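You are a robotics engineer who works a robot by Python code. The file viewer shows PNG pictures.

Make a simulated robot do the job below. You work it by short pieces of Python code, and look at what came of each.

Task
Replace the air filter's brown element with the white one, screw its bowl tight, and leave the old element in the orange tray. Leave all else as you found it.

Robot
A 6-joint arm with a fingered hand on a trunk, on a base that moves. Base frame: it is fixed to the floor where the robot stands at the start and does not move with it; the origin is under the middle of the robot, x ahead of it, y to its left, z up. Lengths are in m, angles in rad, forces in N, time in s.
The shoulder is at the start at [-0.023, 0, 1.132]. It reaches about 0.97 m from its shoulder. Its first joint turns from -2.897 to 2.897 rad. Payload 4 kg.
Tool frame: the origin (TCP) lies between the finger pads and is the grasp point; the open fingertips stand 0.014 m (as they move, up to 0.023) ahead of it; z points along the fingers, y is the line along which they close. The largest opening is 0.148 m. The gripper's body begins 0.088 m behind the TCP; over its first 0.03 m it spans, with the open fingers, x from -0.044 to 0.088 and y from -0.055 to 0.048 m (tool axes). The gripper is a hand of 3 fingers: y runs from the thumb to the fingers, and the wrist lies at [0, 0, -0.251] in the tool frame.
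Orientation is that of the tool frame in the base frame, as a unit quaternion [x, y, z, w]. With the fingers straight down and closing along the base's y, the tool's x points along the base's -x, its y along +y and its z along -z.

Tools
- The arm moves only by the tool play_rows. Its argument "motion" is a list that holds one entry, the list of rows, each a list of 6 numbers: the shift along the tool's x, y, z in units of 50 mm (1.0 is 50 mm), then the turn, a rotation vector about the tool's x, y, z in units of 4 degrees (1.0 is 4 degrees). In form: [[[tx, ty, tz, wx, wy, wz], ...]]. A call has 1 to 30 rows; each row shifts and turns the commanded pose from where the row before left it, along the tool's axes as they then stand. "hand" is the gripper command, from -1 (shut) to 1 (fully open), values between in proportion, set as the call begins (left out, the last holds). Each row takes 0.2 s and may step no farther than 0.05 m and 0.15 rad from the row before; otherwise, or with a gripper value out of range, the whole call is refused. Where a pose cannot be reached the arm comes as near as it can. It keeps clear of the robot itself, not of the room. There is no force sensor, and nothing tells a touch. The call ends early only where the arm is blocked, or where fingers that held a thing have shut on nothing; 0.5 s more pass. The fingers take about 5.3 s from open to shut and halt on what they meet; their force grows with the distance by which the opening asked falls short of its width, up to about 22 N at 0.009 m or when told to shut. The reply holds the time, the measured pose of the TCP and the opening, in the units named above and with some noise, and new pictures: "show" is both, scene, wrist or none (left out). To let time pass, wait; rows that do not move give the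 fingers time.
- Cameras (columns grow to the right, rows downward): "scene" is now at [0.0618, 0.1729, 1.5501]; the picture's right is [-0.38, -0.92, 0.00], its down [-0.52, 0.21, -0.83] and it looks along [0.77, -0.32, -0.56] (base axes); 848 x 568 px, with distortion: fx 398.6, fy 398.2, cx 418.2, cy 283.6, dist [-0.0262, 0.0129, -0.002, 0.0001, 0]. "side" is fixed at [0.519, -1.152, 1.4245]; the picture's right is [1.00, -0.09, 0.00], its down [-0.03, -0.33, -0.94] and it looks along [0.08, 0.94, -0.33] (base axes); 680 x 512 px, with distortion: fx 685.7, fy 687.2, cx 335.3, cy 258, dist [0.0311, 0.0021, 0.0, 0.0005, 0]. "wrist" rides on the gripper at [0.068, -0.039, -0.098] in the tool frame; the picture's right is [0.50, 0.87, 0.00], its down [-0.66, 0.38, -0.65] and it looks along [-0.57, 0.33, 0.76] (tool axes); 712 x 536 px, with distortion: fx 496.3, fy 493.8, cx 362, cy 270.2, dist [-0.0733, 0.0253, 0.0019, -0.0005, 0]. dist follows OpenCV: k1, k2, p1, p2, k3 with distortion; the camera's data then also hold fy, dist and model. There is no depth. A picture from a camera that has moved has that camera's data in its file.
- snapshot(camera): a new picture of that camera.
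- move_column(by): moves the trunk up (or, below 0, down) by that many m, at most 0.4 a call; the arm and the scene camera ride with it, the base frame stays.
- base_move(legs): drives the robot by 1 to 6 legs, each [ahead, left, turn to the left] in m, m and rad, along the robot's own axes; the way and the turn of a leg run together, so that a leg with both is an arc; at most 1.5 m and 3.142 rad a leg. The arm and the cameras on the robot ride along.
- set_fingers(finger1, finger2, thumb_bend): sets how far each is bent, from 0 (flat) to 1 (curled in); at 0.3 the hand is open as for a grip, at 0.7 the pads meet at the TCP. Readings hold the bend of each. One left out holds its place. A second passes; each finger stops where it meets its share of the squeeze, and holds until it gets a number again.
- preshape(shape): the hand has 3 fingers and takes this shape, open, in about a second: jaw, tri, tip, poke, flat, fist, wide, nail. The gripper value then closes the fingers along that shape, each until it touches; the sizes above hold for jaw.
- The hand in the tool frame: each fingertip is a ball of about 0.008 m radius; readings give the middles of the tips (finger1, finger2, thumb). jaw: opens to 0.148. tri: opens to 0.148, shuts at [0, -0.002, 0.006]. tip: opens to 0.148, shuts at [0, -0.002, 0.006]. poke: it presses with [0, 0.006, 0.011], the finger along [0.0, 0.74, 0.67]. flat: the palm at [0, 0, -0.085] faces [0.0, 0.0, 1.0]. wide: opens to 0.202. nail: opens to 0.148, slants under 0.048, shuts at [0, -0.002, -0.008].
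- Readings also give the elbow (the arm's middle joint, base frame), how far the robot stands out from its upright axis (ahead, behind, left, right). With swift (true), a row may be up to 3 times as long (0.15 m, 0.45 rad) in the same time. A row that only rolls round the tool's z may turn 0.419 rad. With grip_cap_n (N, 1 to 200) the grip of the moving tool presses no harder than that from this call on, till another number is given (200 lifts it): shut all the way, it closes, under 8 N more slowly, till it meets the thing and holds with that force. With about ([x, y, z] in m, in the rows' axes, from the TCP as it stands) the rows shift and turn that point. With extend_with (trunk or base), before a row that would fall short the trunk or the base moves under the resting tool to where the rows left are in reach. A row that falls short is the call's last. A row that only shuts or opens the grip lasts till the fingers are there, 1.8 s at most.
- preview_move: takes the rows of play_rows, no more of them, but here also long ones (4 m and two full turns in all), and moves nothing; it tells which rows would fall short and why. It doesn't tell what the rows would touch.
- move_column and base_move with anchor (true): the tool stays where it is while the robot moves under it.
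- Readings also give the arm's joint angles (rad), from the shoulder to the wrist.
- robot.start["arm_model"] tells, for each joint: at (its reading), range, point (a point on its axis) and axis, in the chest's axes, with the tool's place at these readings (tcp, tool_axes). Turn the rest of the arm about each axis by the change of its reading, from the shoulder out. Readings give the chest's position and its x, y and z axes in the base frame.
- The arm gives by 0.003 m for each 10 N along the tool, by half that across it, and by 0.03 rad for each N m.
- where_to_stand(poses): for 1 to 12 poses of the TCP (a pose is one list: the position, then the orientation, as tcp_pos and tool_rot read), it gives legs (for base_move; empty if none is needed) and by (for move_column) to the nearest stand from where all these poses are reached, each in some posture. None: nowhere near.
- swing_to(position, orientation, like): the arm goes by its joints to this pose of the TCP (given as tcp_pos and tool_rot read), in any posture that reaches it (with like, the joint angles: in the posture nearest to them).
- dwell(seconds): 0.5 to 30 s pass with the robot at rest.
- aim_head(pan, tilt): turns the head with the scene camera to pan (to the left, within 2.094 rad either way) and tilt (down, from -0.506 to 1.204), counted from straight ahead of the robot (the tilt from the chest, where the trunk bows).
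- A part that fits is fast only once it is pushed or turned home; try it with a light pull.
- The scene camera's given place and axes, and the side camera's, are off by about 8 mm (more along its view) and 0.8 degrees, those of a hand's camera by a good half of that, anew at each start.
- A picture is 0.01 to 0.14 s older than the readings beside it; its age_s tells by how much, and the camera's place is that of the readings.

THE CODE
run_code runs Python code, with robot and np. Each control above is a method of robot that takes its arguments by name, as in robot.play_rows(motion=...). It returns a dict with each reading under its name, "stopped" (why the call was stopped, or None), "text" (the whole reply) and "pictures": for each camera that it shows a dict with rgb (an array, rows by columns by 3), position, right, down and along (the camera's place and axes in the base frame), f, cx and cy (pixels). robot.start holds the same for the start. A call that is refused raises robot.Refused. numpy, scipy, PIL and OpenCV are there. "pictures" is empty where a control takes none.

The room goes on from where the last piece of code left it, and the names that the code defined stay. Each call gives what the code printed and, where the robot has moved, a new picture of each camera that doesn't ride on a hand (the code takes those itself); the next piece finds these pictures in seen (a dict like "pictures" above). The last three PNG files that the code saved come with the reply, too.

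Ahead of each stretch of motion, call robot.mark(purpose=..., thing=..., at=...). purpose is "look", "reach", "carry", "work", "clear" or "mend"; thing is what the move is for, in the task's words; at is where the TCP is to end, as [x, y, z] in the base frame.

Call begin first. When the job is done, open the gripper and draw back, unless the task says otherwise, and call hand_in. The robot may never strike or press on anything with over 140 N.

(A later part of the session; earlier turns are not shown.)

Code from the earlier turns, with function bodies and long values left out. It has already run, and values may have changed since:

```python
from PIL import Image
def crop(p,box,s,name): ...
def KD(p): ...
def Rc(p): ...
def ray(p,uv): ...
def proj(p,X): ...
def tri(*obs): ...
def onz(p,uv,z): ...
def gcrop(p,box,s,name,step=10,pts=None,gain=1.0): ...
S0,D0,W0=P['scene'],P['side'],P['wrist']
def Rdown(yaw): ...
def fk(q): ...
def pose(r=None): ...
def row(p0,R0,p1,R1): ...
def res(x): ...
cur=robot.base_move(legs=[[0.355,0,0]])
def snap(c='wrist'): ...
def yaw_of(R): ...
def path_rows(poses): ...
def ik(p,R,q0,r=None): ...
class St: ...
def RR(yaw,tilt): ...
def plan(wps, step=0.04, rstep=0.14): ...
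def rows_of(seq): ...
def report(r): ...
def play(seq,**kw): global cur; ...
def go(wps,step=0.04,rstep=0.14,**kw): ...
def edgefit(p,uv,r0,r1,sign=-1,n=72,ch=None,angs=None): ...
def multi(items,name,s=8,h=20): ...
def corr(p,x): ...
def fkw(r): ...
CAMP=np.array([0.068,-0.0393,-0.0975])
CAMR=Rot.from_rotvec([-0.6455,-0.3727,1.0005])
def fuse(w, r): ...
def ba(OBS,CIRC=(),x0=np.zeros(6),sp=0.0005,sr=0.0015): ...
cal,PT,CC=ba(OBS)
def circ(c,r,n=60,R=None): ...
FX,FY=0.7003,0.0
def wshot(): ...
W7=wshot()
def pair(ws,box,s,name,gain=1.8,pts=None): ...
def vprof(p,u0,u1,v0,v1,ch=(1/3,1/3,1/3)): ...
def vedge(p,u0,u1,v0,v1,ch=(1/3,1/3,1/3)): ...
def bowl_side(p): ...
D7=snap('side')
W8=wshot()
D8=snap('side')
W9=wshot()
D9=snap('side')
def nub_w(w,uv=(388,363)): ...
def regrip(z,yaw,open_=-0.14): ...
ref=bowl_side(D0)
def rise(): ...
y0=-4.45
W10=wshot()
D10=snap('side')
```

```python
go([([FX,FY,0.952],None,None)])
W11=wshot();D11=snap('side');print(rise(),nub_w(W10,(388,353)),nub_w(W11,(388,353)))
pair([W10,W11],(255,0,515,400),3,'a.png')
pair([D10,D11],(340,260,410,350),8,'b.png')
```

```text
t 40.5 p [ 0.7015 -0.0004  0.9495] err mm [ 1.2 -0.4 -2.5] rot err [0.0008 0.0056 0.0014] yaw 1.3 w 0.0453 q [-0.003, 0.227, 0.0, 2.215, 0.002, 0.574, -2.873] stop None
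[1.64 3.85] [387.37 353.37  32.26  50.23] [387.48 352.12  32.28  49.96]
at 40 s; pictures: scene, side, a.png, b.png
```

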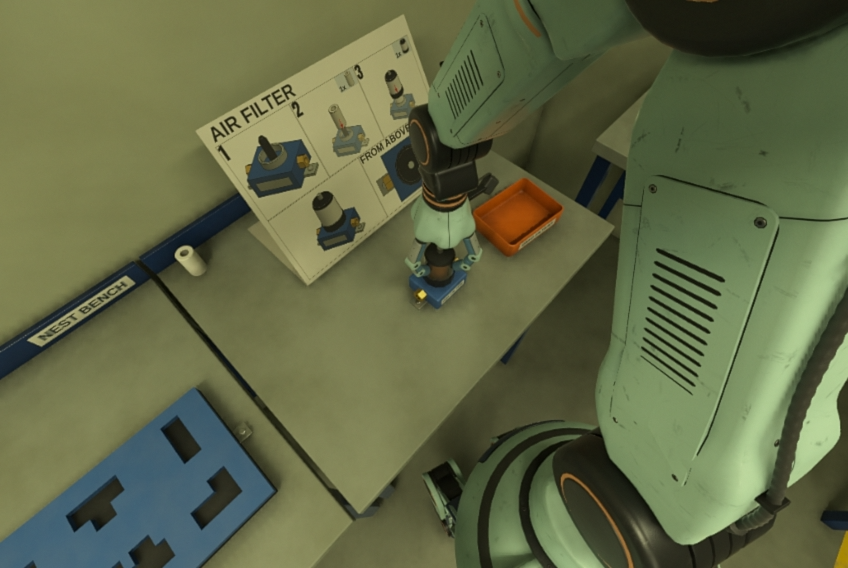

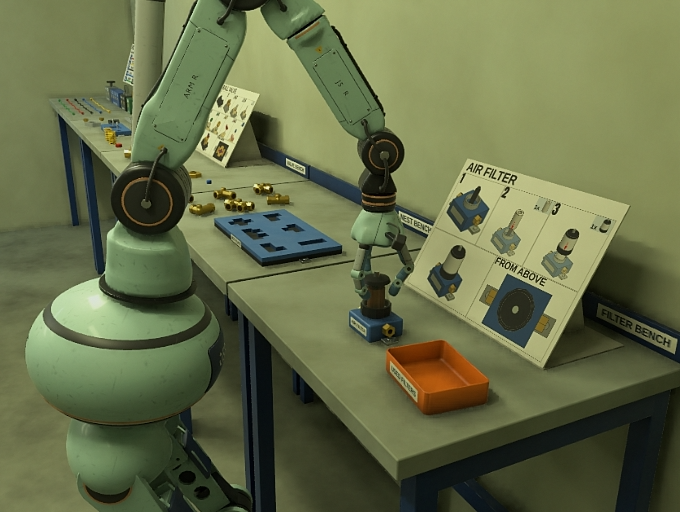

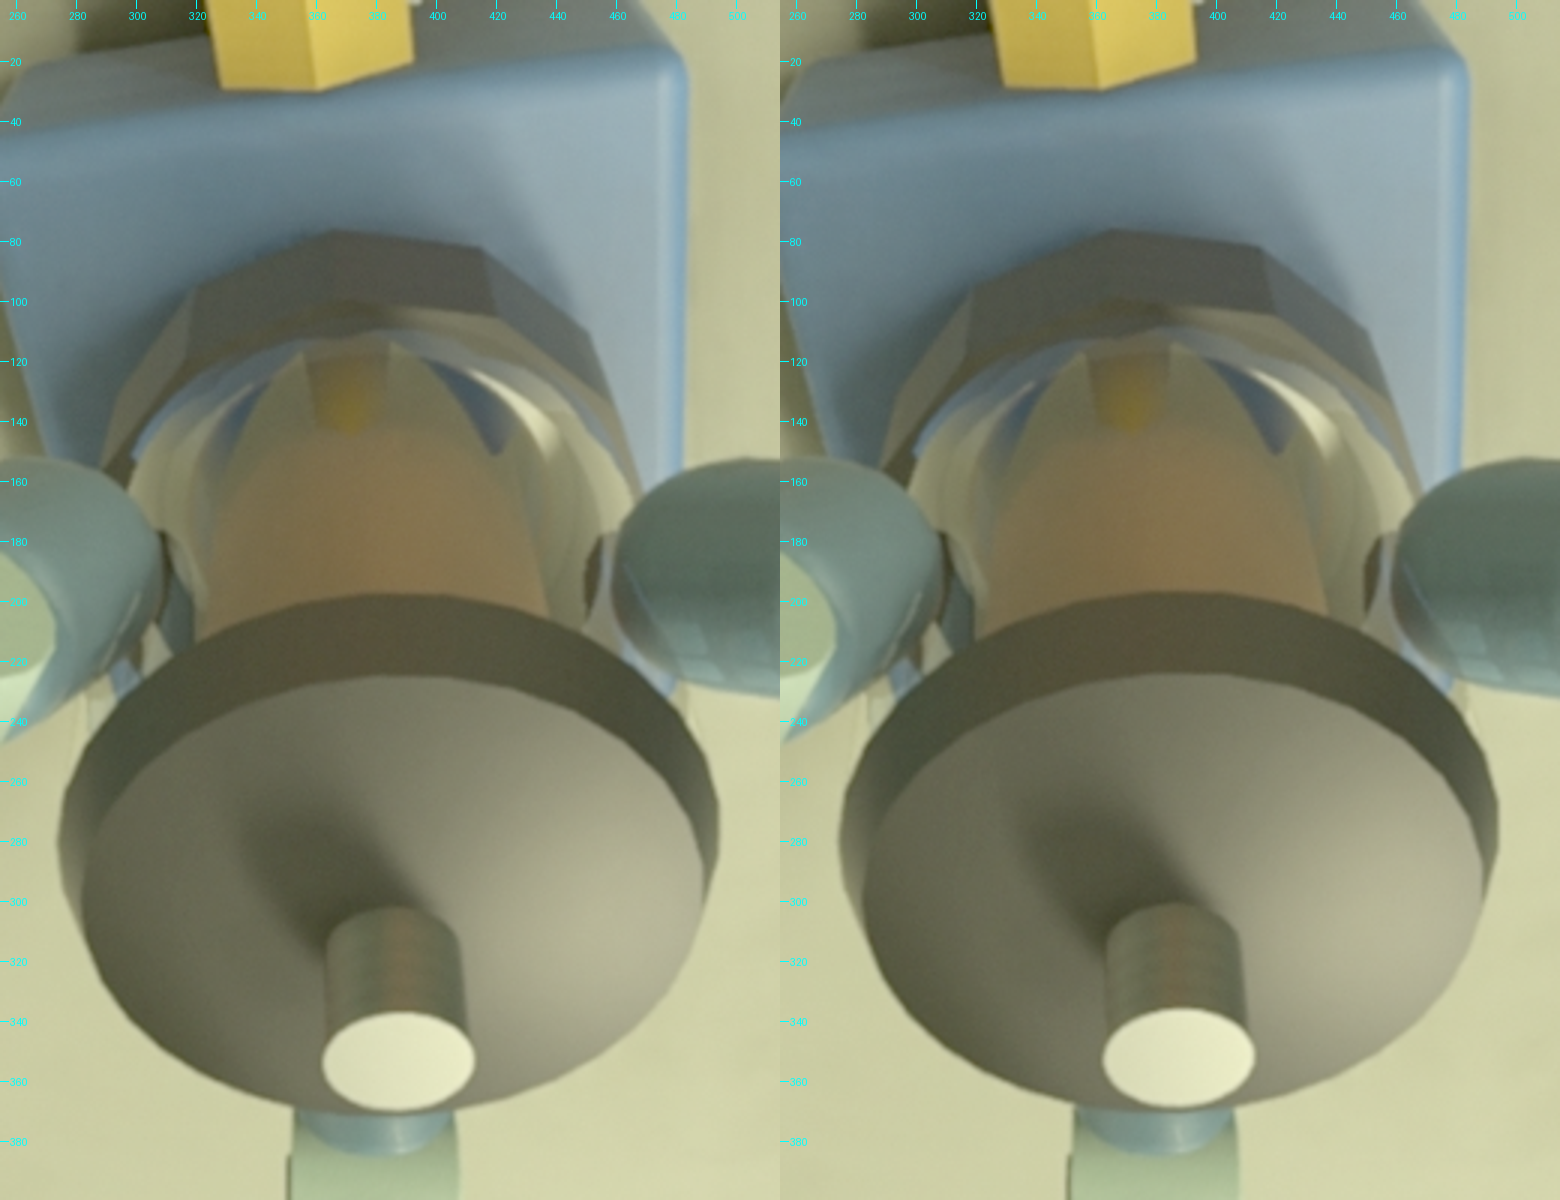

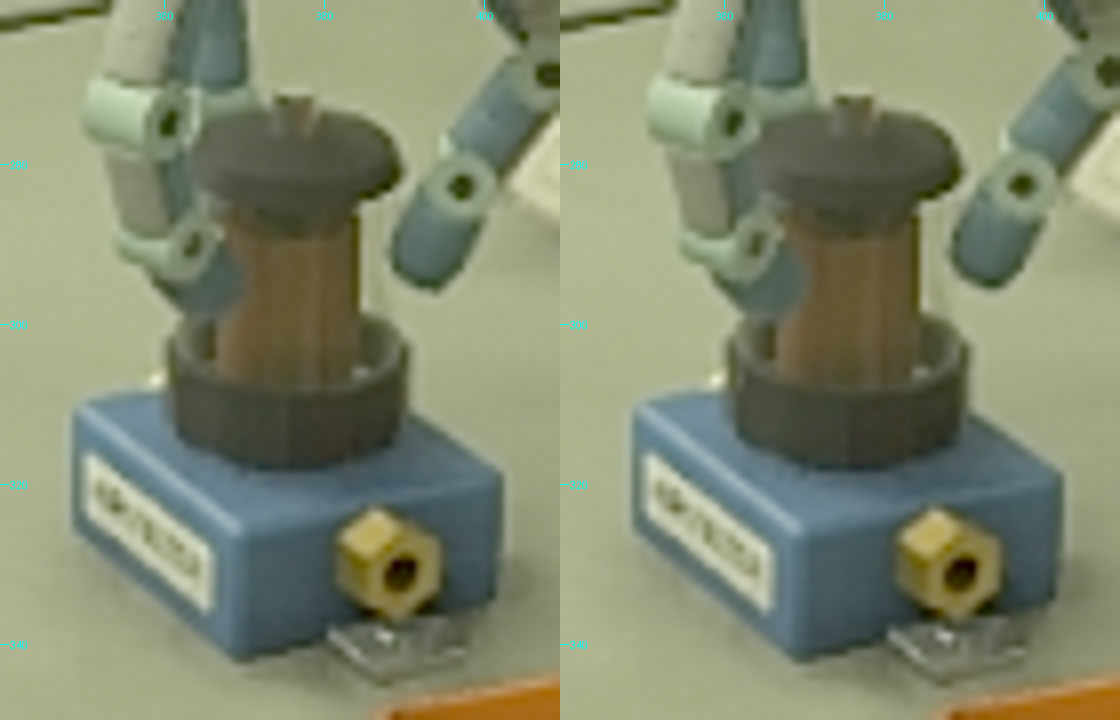

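```python
robot.mark(purpose='work',thing="unscrew the air filter's bowl",at=[FX,FY,0.952])
regrip(0.946,-4.45)
W12=wshot();print(rise(),nub_w(W12))
for k in (1,2,3):
    a=5.75*k/3
    go([([FX,FY,0.947+0.003+0.002*a/(2*np.pi)],y0+a,None)],rstep=0.149)
    rs=rise(); exp=2.0*(11.5+a)/(2*np.pi); print(rs,exp)
    if rs[1]>exp+1.0 or cur['stopped']: break
W13=wshot();D13=snap('side');print(nub_w(W13))
pair([W12,W13],(255,0,515,400),3,'a.png')
pair([D0,D13],(340,260,410,350),8,'b.png')
```

```text
t 42.0 p [ 0.7004 -0.0019  0.9458] err mm [ 0.1 -1.9 -0.2] rot err [ 0.      0.     -0.0002] yaw 1.3 w 0.0645 q [-0.002, 0.234, 0.0, 2.218, 0.0, 0.564, -2.875] stop None
t 45.5 p [0.6998 0.001  0.9461] err mm [-0.5  1.   0.1] rot err [-0.004  -0.002   0.0042] yaw -4.45 w 0.0645 q [-0.007, 0.234, 0.0, 2.218, -0.007, 0.562, 2.885] stop None
t 46.9 p [0.6999 0.0009 0.9456] err mm [-0.4  0.9 -0.4] rot err [-0.0056 -0.0007  0.0014] yaw -4.45 w 0.0474 q [-0.007, 0.236, 0.0, 2.218, -0.007, 0.56, 2.887] stop None
[1.78 3.86] [388.97 365.33  34.27  49.66]
t 49.9 p [ 0.6995 -0.0004  0.9461] err mm [-0.8 -0.4 -4.5] rot err [0.0019 0.0006 0.0055] yaw -2.533 w 0.0473 q [-0.005, 0.232, 0.0, 2.218, 0.0, 0.565, 0.96] stop None
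[1.96 4.19] 4.270657639632525
t 52.8 p [ 0.6995 -0.0009  0.9465] err mm [-0.8 -0.9 -4.7] rot err [-0.0006 -0.0019  0.0029] yaw -0.617 w 0.0464 q [-0.003, 0.229, 0.0, 2.22, 0.0, 0.565, -0.956] stop None
[2.04 3.77] 4.880751588151457
t 55.7 p [0.7006 0.0004 0.9487] err mm [ 0.3  0.4 -3.1] rot err [0.0016 0.0012 0.0042] yaw 1.3 w 0.0461 q [-0.003, 0.229, 0.0, 2.217, 0.002, 0.571, -2.876] stop None
[2.04 5.41] 5.490845536670389
[389.86 362.02  31.94  50.8 ]
at 56 s; pictures: scene, side, a.png, b.png
```

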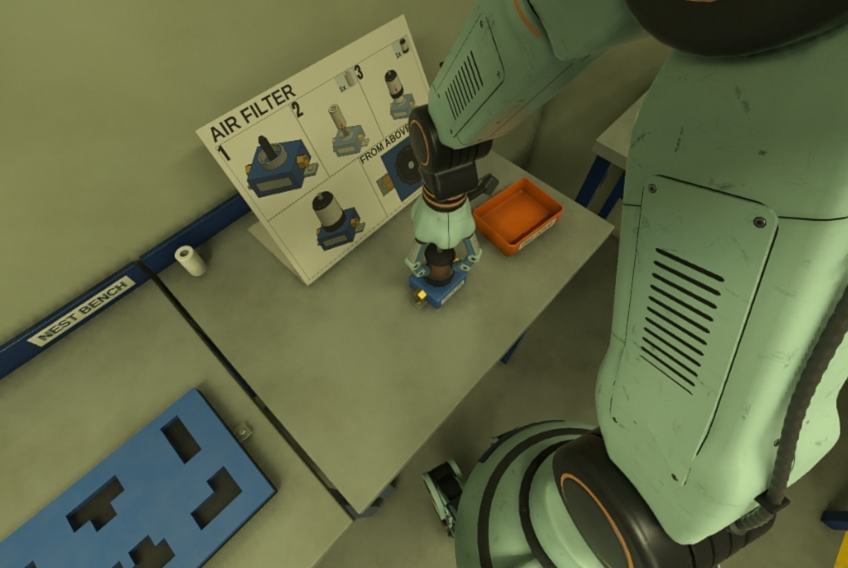

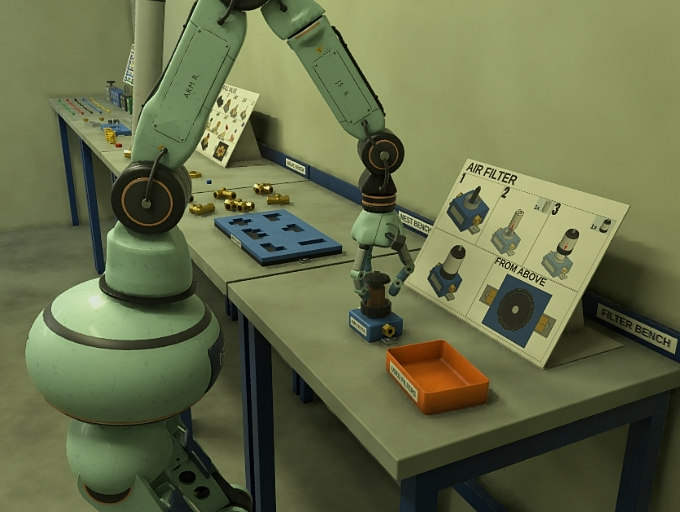

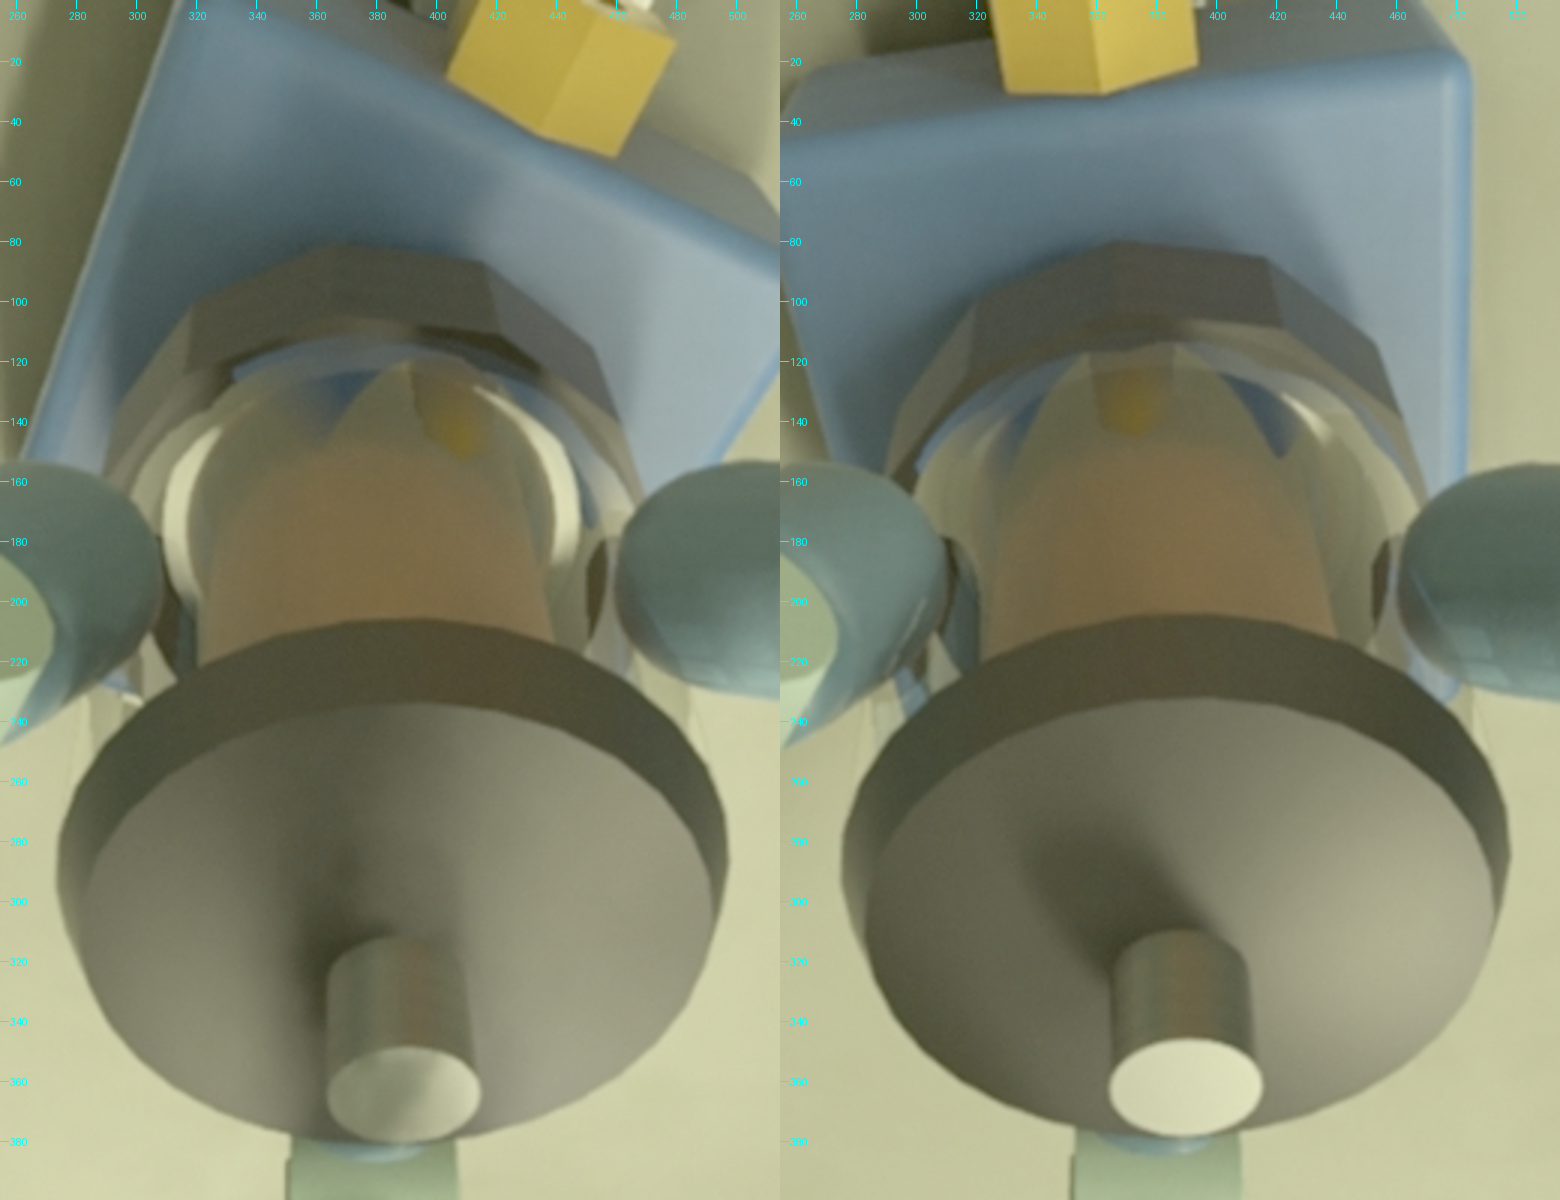

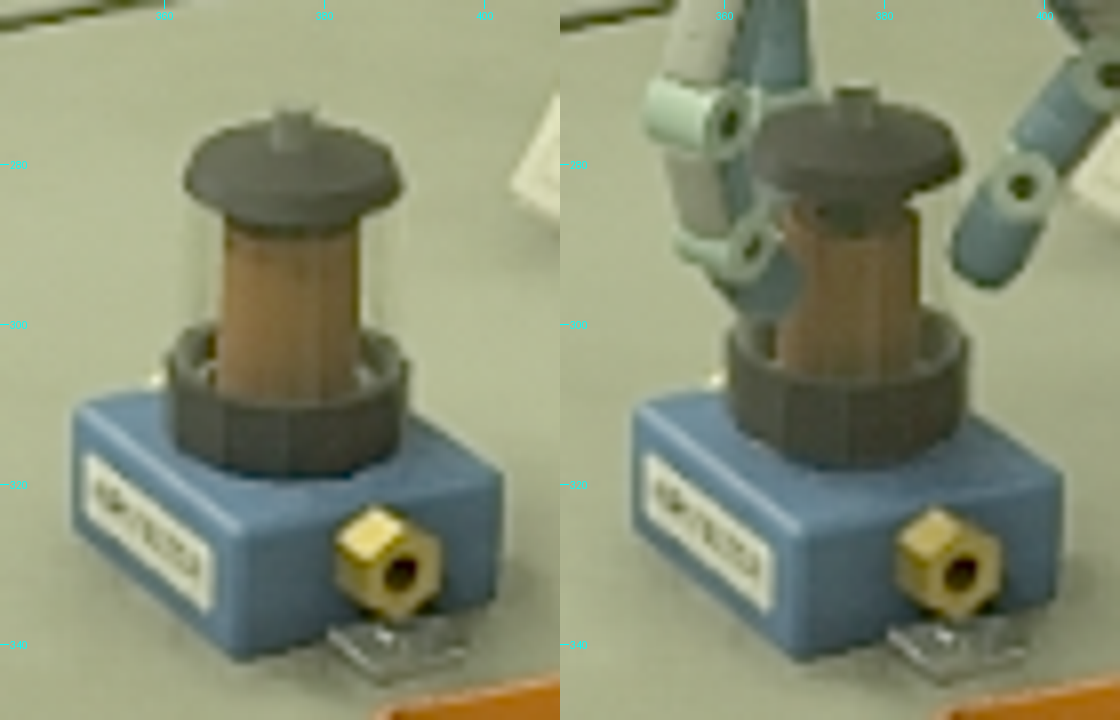

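```python
robot.mark(purpose='work',thing="unscrew the air filter's bowl",at=[FX,FY,0.954])
regrip(0.9485,-4.45)
W14=wshot();print(rise(),nub_w(W14))
z0=W14['tp'][2]
for k in (1,2,3):
    a=5.75*k/3
    go([([FX,FY,0.9485+0.003+0.002*a/(2*np.pi)],y0+a,None)],rstep=0.149)
    w=wshot()
    rs=rise(); exp=2.0*(17.25+a)/(2*np.pi); print(rs,exp,(w['tp'][2]-z0)*1000)
    if rs[1]>exp+1.0 or cur['stopped']: break
W15=w;D15=snap('side');print(nub_w(W15))
pair([W14,W15],(255,0,515,400),3,'a.png')
pair([D0,D15],(340,260,410,350),8,'b.png')
```

```text
t 56.7 p [0.7005 0.0004 0.9486] err mm [0.2 0.4 0.1] rot err [0.     0.     0.0014] yaw 1.3 w 0.0647 q [-0.003, 0.23, 0.0, 2.215, 0.002, 0.569, -2.875] stop None
t 60.1 p [0.7004 0.0007 0.9482] err mm [ 0.1  0.7 -0.3] rot err [-0.0016  0.0012 -0.0014] yaw -4.45 w 0.0644 q [-0.007, 0.232, 0.0, 2.215, -0.003, 0.569, 2.885] stop None
t 61.5 p [ 0.7004 -0.0001  0.9477] err mm [ 0.1 -0.1 -0.8] rot err [-0.0016  0.0012  0.0014] yaw -4.45 w 0.0468 q [-0.007, 0.232, 0.0, 2.217, -0.003, 0.569, 2.883] stop None
[2.11 5.5 ] [389.25 364.94  32.31  51.44]
t 64.6 p [0.7001 0.0005 0.9522] err mm [-0.2  0.5  0.1] rot err [0.     0.     0.0093] yaw -2.533 w 0.0468 q [-0.007, 0.222, 0.0, 2.217, -0.002, 0.578, 0.958] stop None
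[2.02 9.94] 6.100939485189322 4.52413500633031
[391.11 365.46  31.46  51.54]
at 65 s; pictures: scene, side, a.png, b.png
```

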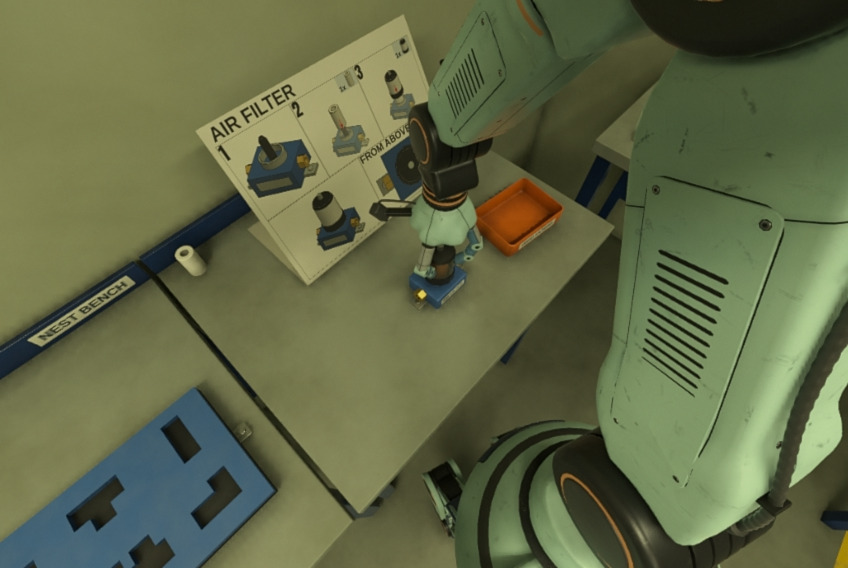

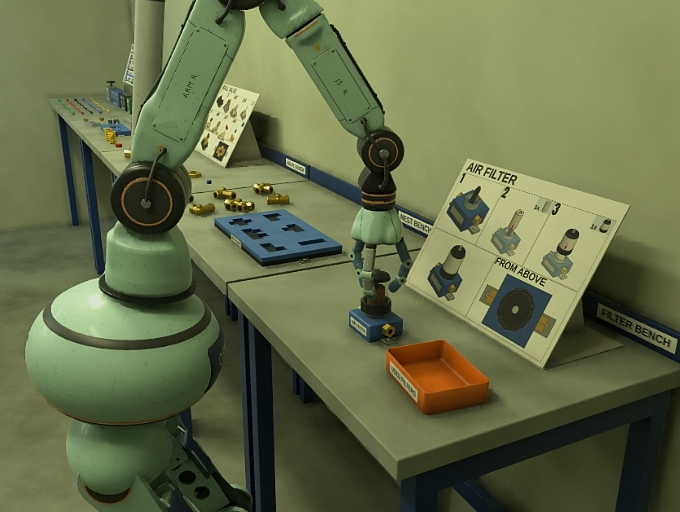

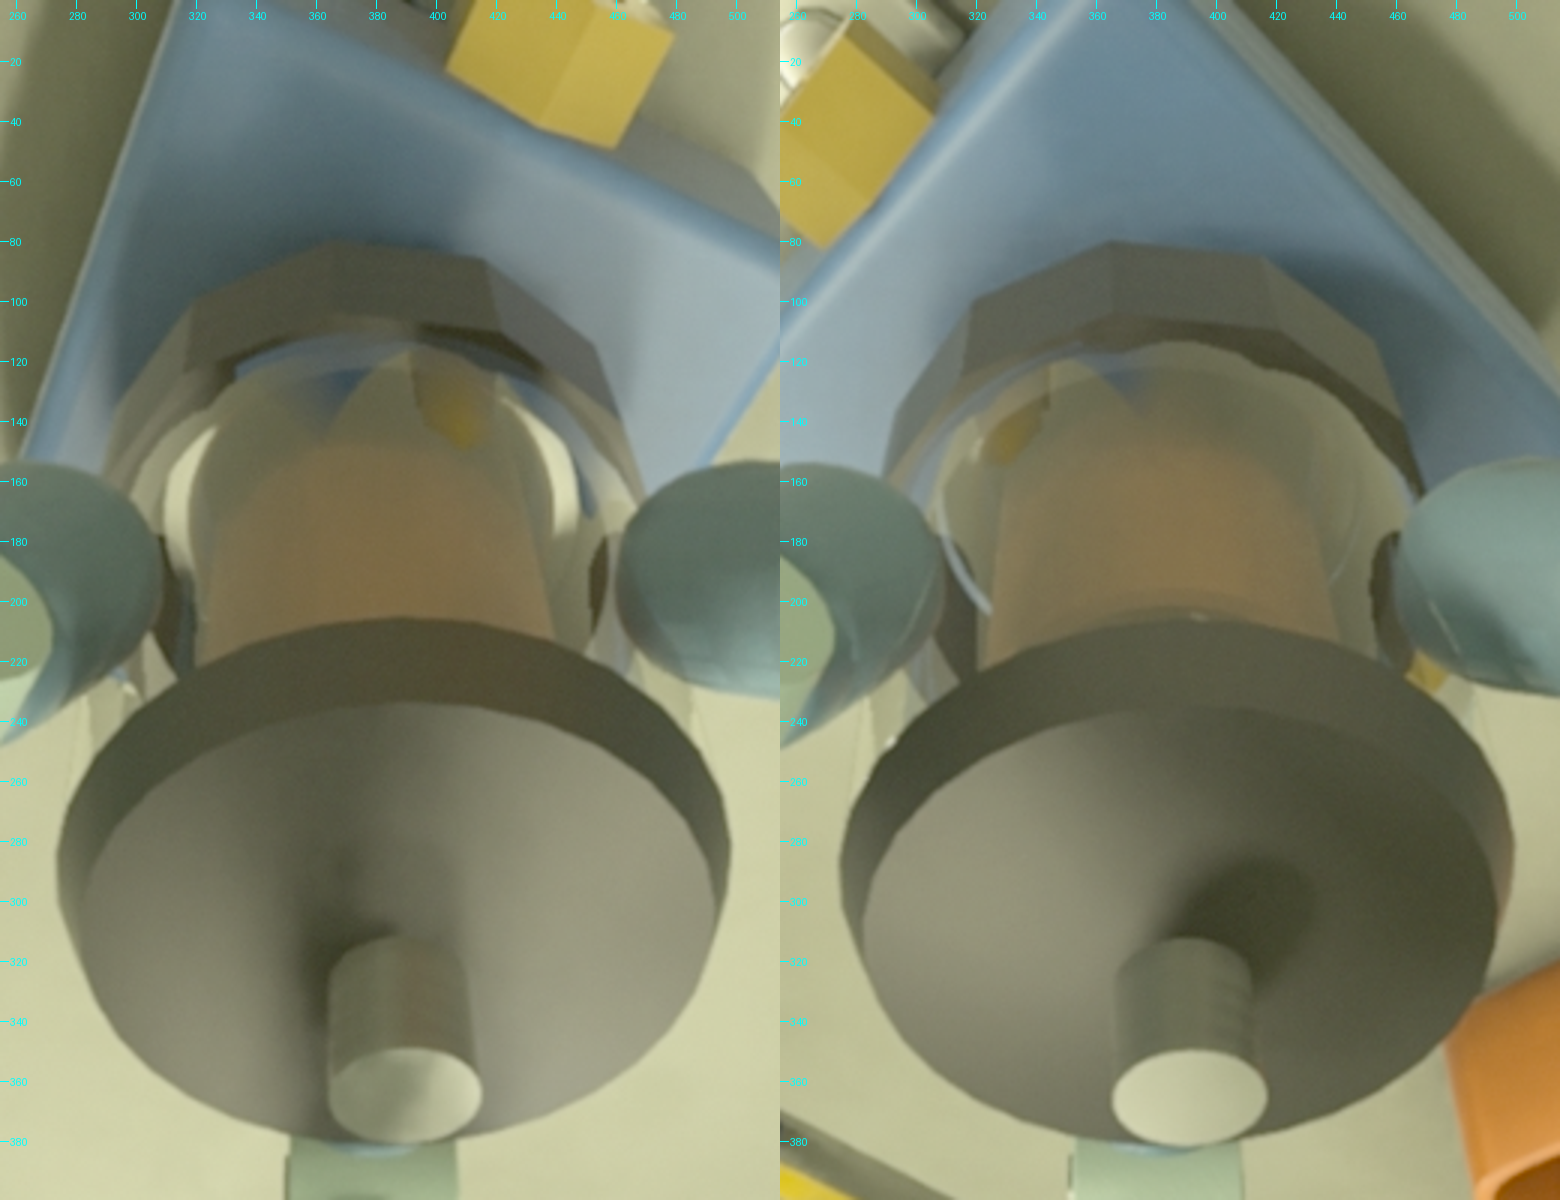

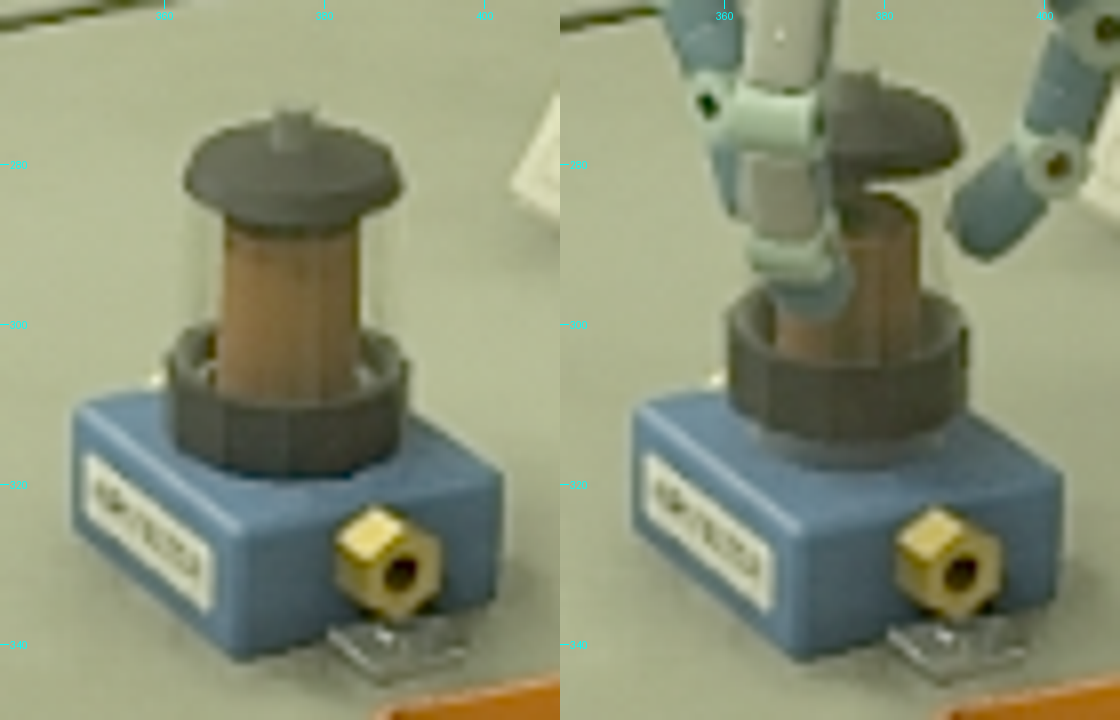

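```python
def toolcam(w,c=None):
    q=dict(w); q['position']=CAMP.copy(); q['right'],q['down'],q['along']=CAMR.as_matrix().T
    return corr(q,cal if c is None else c)
TC=toolcam(W15)
vb=[(293,138),(319,99),(365,80),(414.5,85.5),(452,114)]
for z in (0.046,0.048,0.05,0.052):
    X=np.array([onz(TC,uv,z) for uv in vb]); print(z,np.hypot(X[:,0],X[:,1]),np.degrees(np.diff(np.arctan2(X[:,1],X[:,0]))))
for z in (-0.032,-0.034,-0.036): print(onz(TC,(391.1,365.5),z))
robot.mark(purpose='carry',thing="air filter's bowl, aside onto the bench",at=[0.656,0.138,0.911])
go([([FX,FY,0.965],None,None,0.007),([FX,FY,1.028],None,None,0.016)])
W16=wshot();Image.fromarray(W16['rgb']).save('a.png')
pair([snap('side')],(330,210,430,350),7,'b.png',gain=1.3)
```

```text
0.046 [0.0283 0.0285 0.0282 0.0282 0.0283] [31.3132 30.1092 29.8093 30.362 ]
0.048 [0.0283 0.028  0.0275 0.0276 0.0281] [32.0742 31.2116 30.9655 31.2401]
0.05 [0.0283 0.0275 0.0268 0.0271 0.0279] [32.7921 32.351  32.174  32.1012]
0.052 [0.0283 0.027  0.0261 0.0265 0.0278] [33.4607 33.5277 33.4377 32.9394]
[-0.0034  0.0028 -0.032 ]
[-0.0013  0.0013 -0.034 ]
[ 0.0008 -0.0001 -0.036 ]
t 66.3 p [0.6986 0.0009 1.0272] err mm [-1.7  0.9 -0.8] rot err [0.0019 0.0006 0.0055] yaw -2.533 w 0.047 q [-0.007, 0.066, 0.0, 2.149, -0.002, 0.801, 0.962] stop None
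at 66 s; pictures: scene, side, a.png, b.png
```

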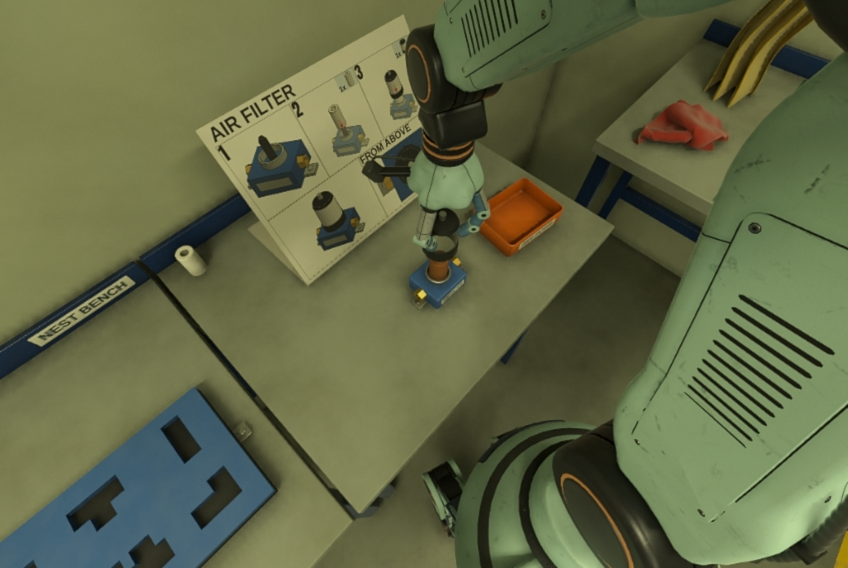

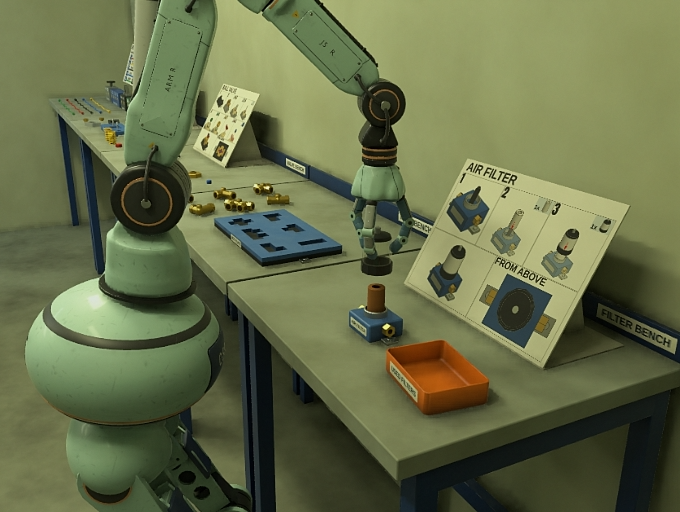

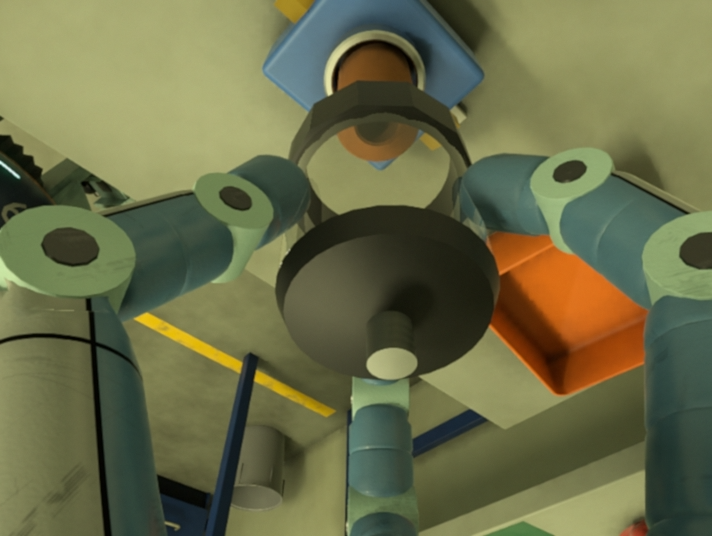

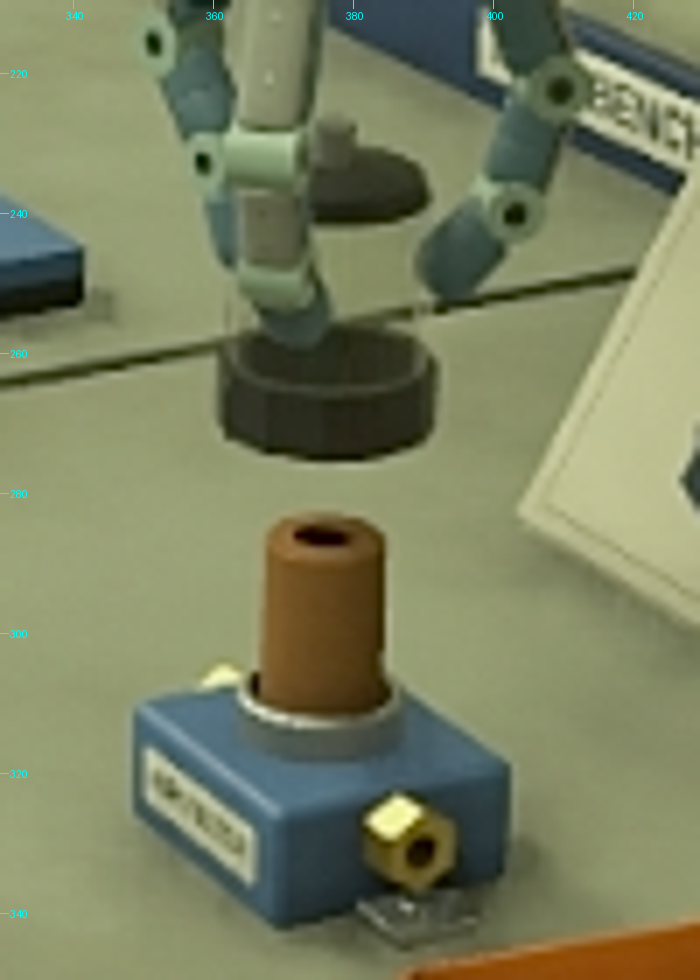

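```python
D16=snap('side');S16=snap('scene')
BX,BY=0.656,0.138
go([([0.685,0.05,1.022],None,None,0.026),([0.665,0.11,0.985],None,None),([BX,BY,0.945],None,None,0.026),([BX,BY,0.918],None,None,0.014),([BX,BY,0.9085],None,None,0.004)])
W17=wshot();Image.fromarray(W17['rgb']).save('a.png');print(W17['tp'],nub_w(W16),nub_w(W17))
pair([snap('side')],(290,210,430,350),7,'b.png',gain=1.3)
```

```text
t 69.0 p [0.6546 0.1383 0.9082] err mm [-1.4  0.3 -0.3] rot err [0.0019 0.0006 0.0055] yaw -2.533 w 0.047 q [-0.401, 0.307, 0.0, 2.29, -0.119, 0.431, 1.459] stop None
[0.6544 0.139  0.9084] [391.51 363.24  31.72  50.98] [388.97 364.99  31.16  50.9 ]
at 69 s; pictures: scene, side, a.png, b.png
```

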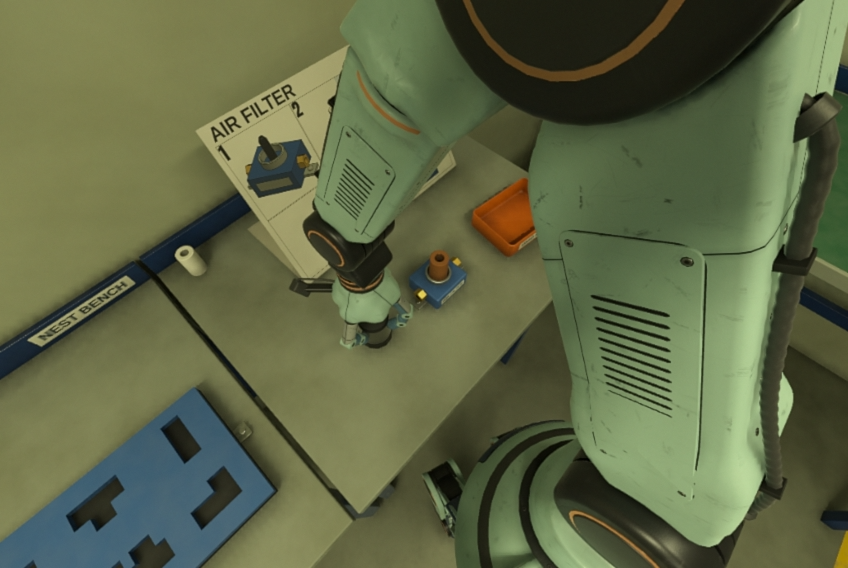

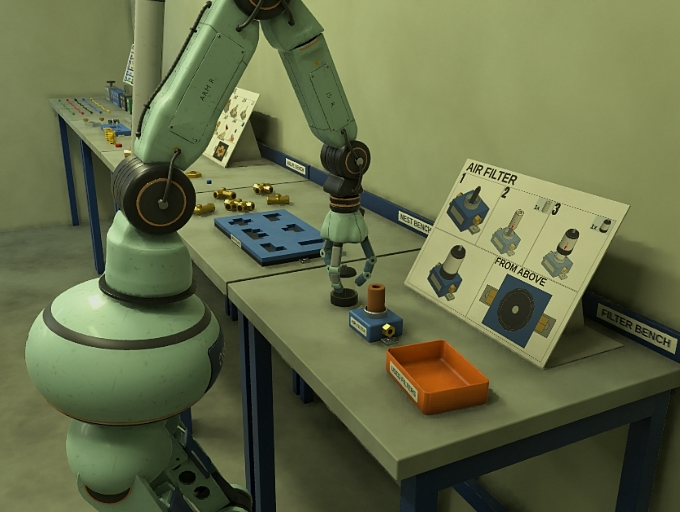

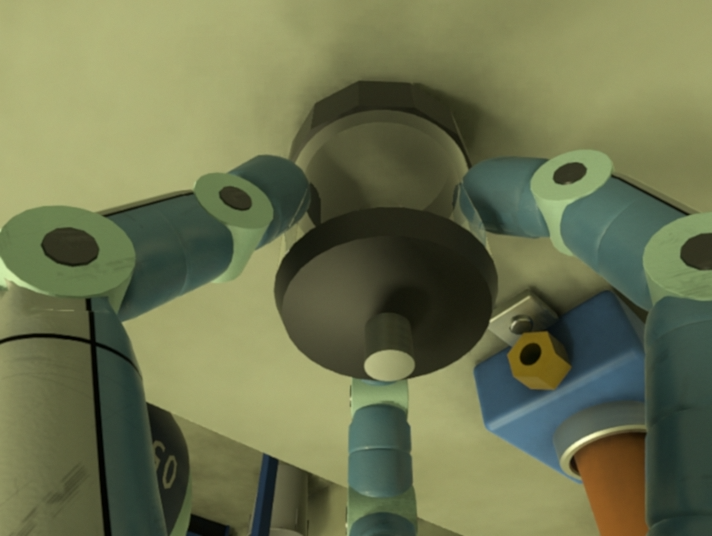

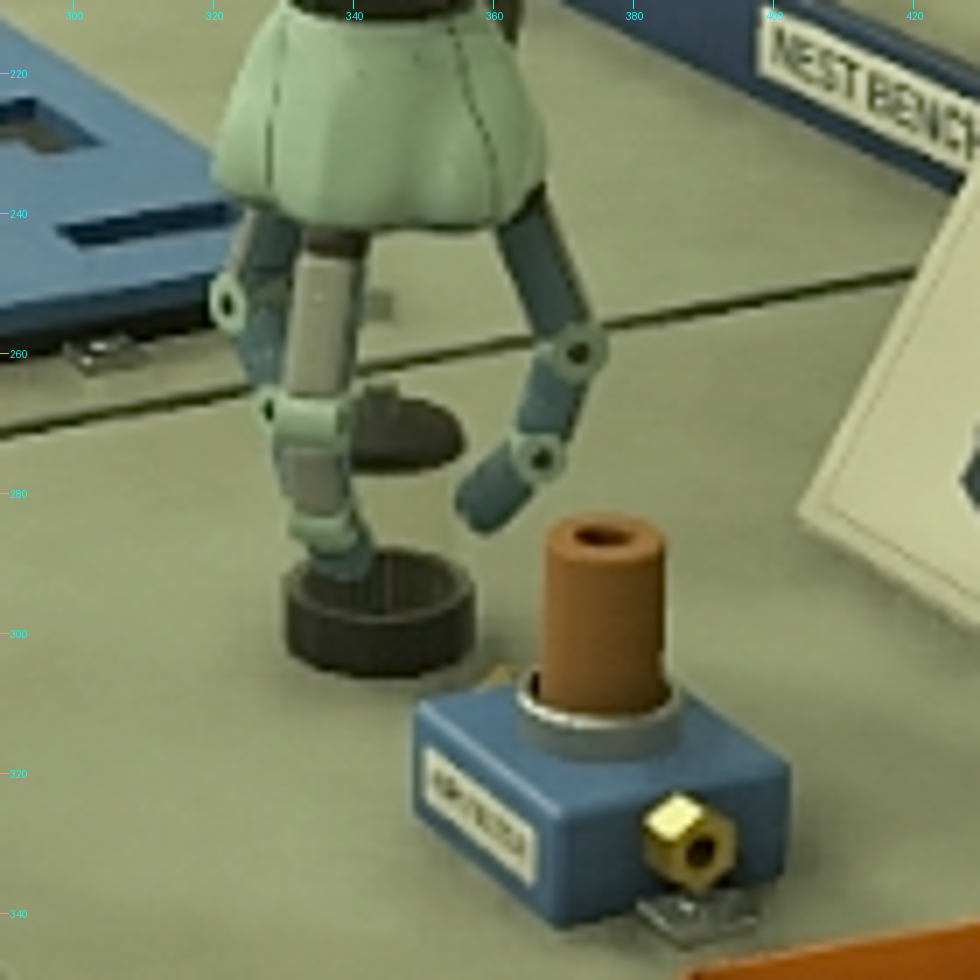

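```python
robot.mark(purpose='clear',thing="air filter's bowl",at=[BX,BY,0.97])
go([(None,None,None)],hand=-0.08)
W18=wshot();print(W18['tp'],nub_w(W18))
go([([BX,BY,0.968],None,None,0.02)])
W19=wshot()
robot.mark(purpose='reach',thing="brown element",at=[FX,FY,0.943])
go([([0.665,0.11,0.988],None,None),([0.694,0.02,0.992],None,None),([FX,FY,0.978],None,None)],hand=-0.25)
W20=wshot()
for n,w in zip('abc',(W18,W19,W20)): Image.fromarray(w['rgb']).save(n+'.png')
```

```text
t 70.0 p [0.6545 0.1383 0.9086] err mm [-1.5  0.3  0.1] rot err [0.0019 0.0006 0.0055] yaw -2.533 w 0.069 q [-0.401, 0.305, 0.0, 2.292, -0.119, 0.433, 1.457] stop None
[0.654  0.1387 0.9088] [388.42 360.24  46.55  49.71]
t 71.0 p [0.652  0.1386 0.9683] err mm [-4.   0.6  0.3] rot err [0.0019 0.0006 0.0055] yaw -2.533 w 0.0678 q [-0.408, 0.157, 0.0, 2.265, -0.089, 0.604, 1.429] stop None
t 72.5 p [ 0.6984 -0.0005  0.977 ] err mm [-1.9 -0.5 -1. ] rot err [0.0019 0.0006 0.0055] yaw -2.533 w 0.0557 q [-0.002, 0.164, 0.0, 2.201, 0.003, 0.651, 0.953] stop None
at 72 s; pictures: scene, side, a.png, b.png, c.png
```

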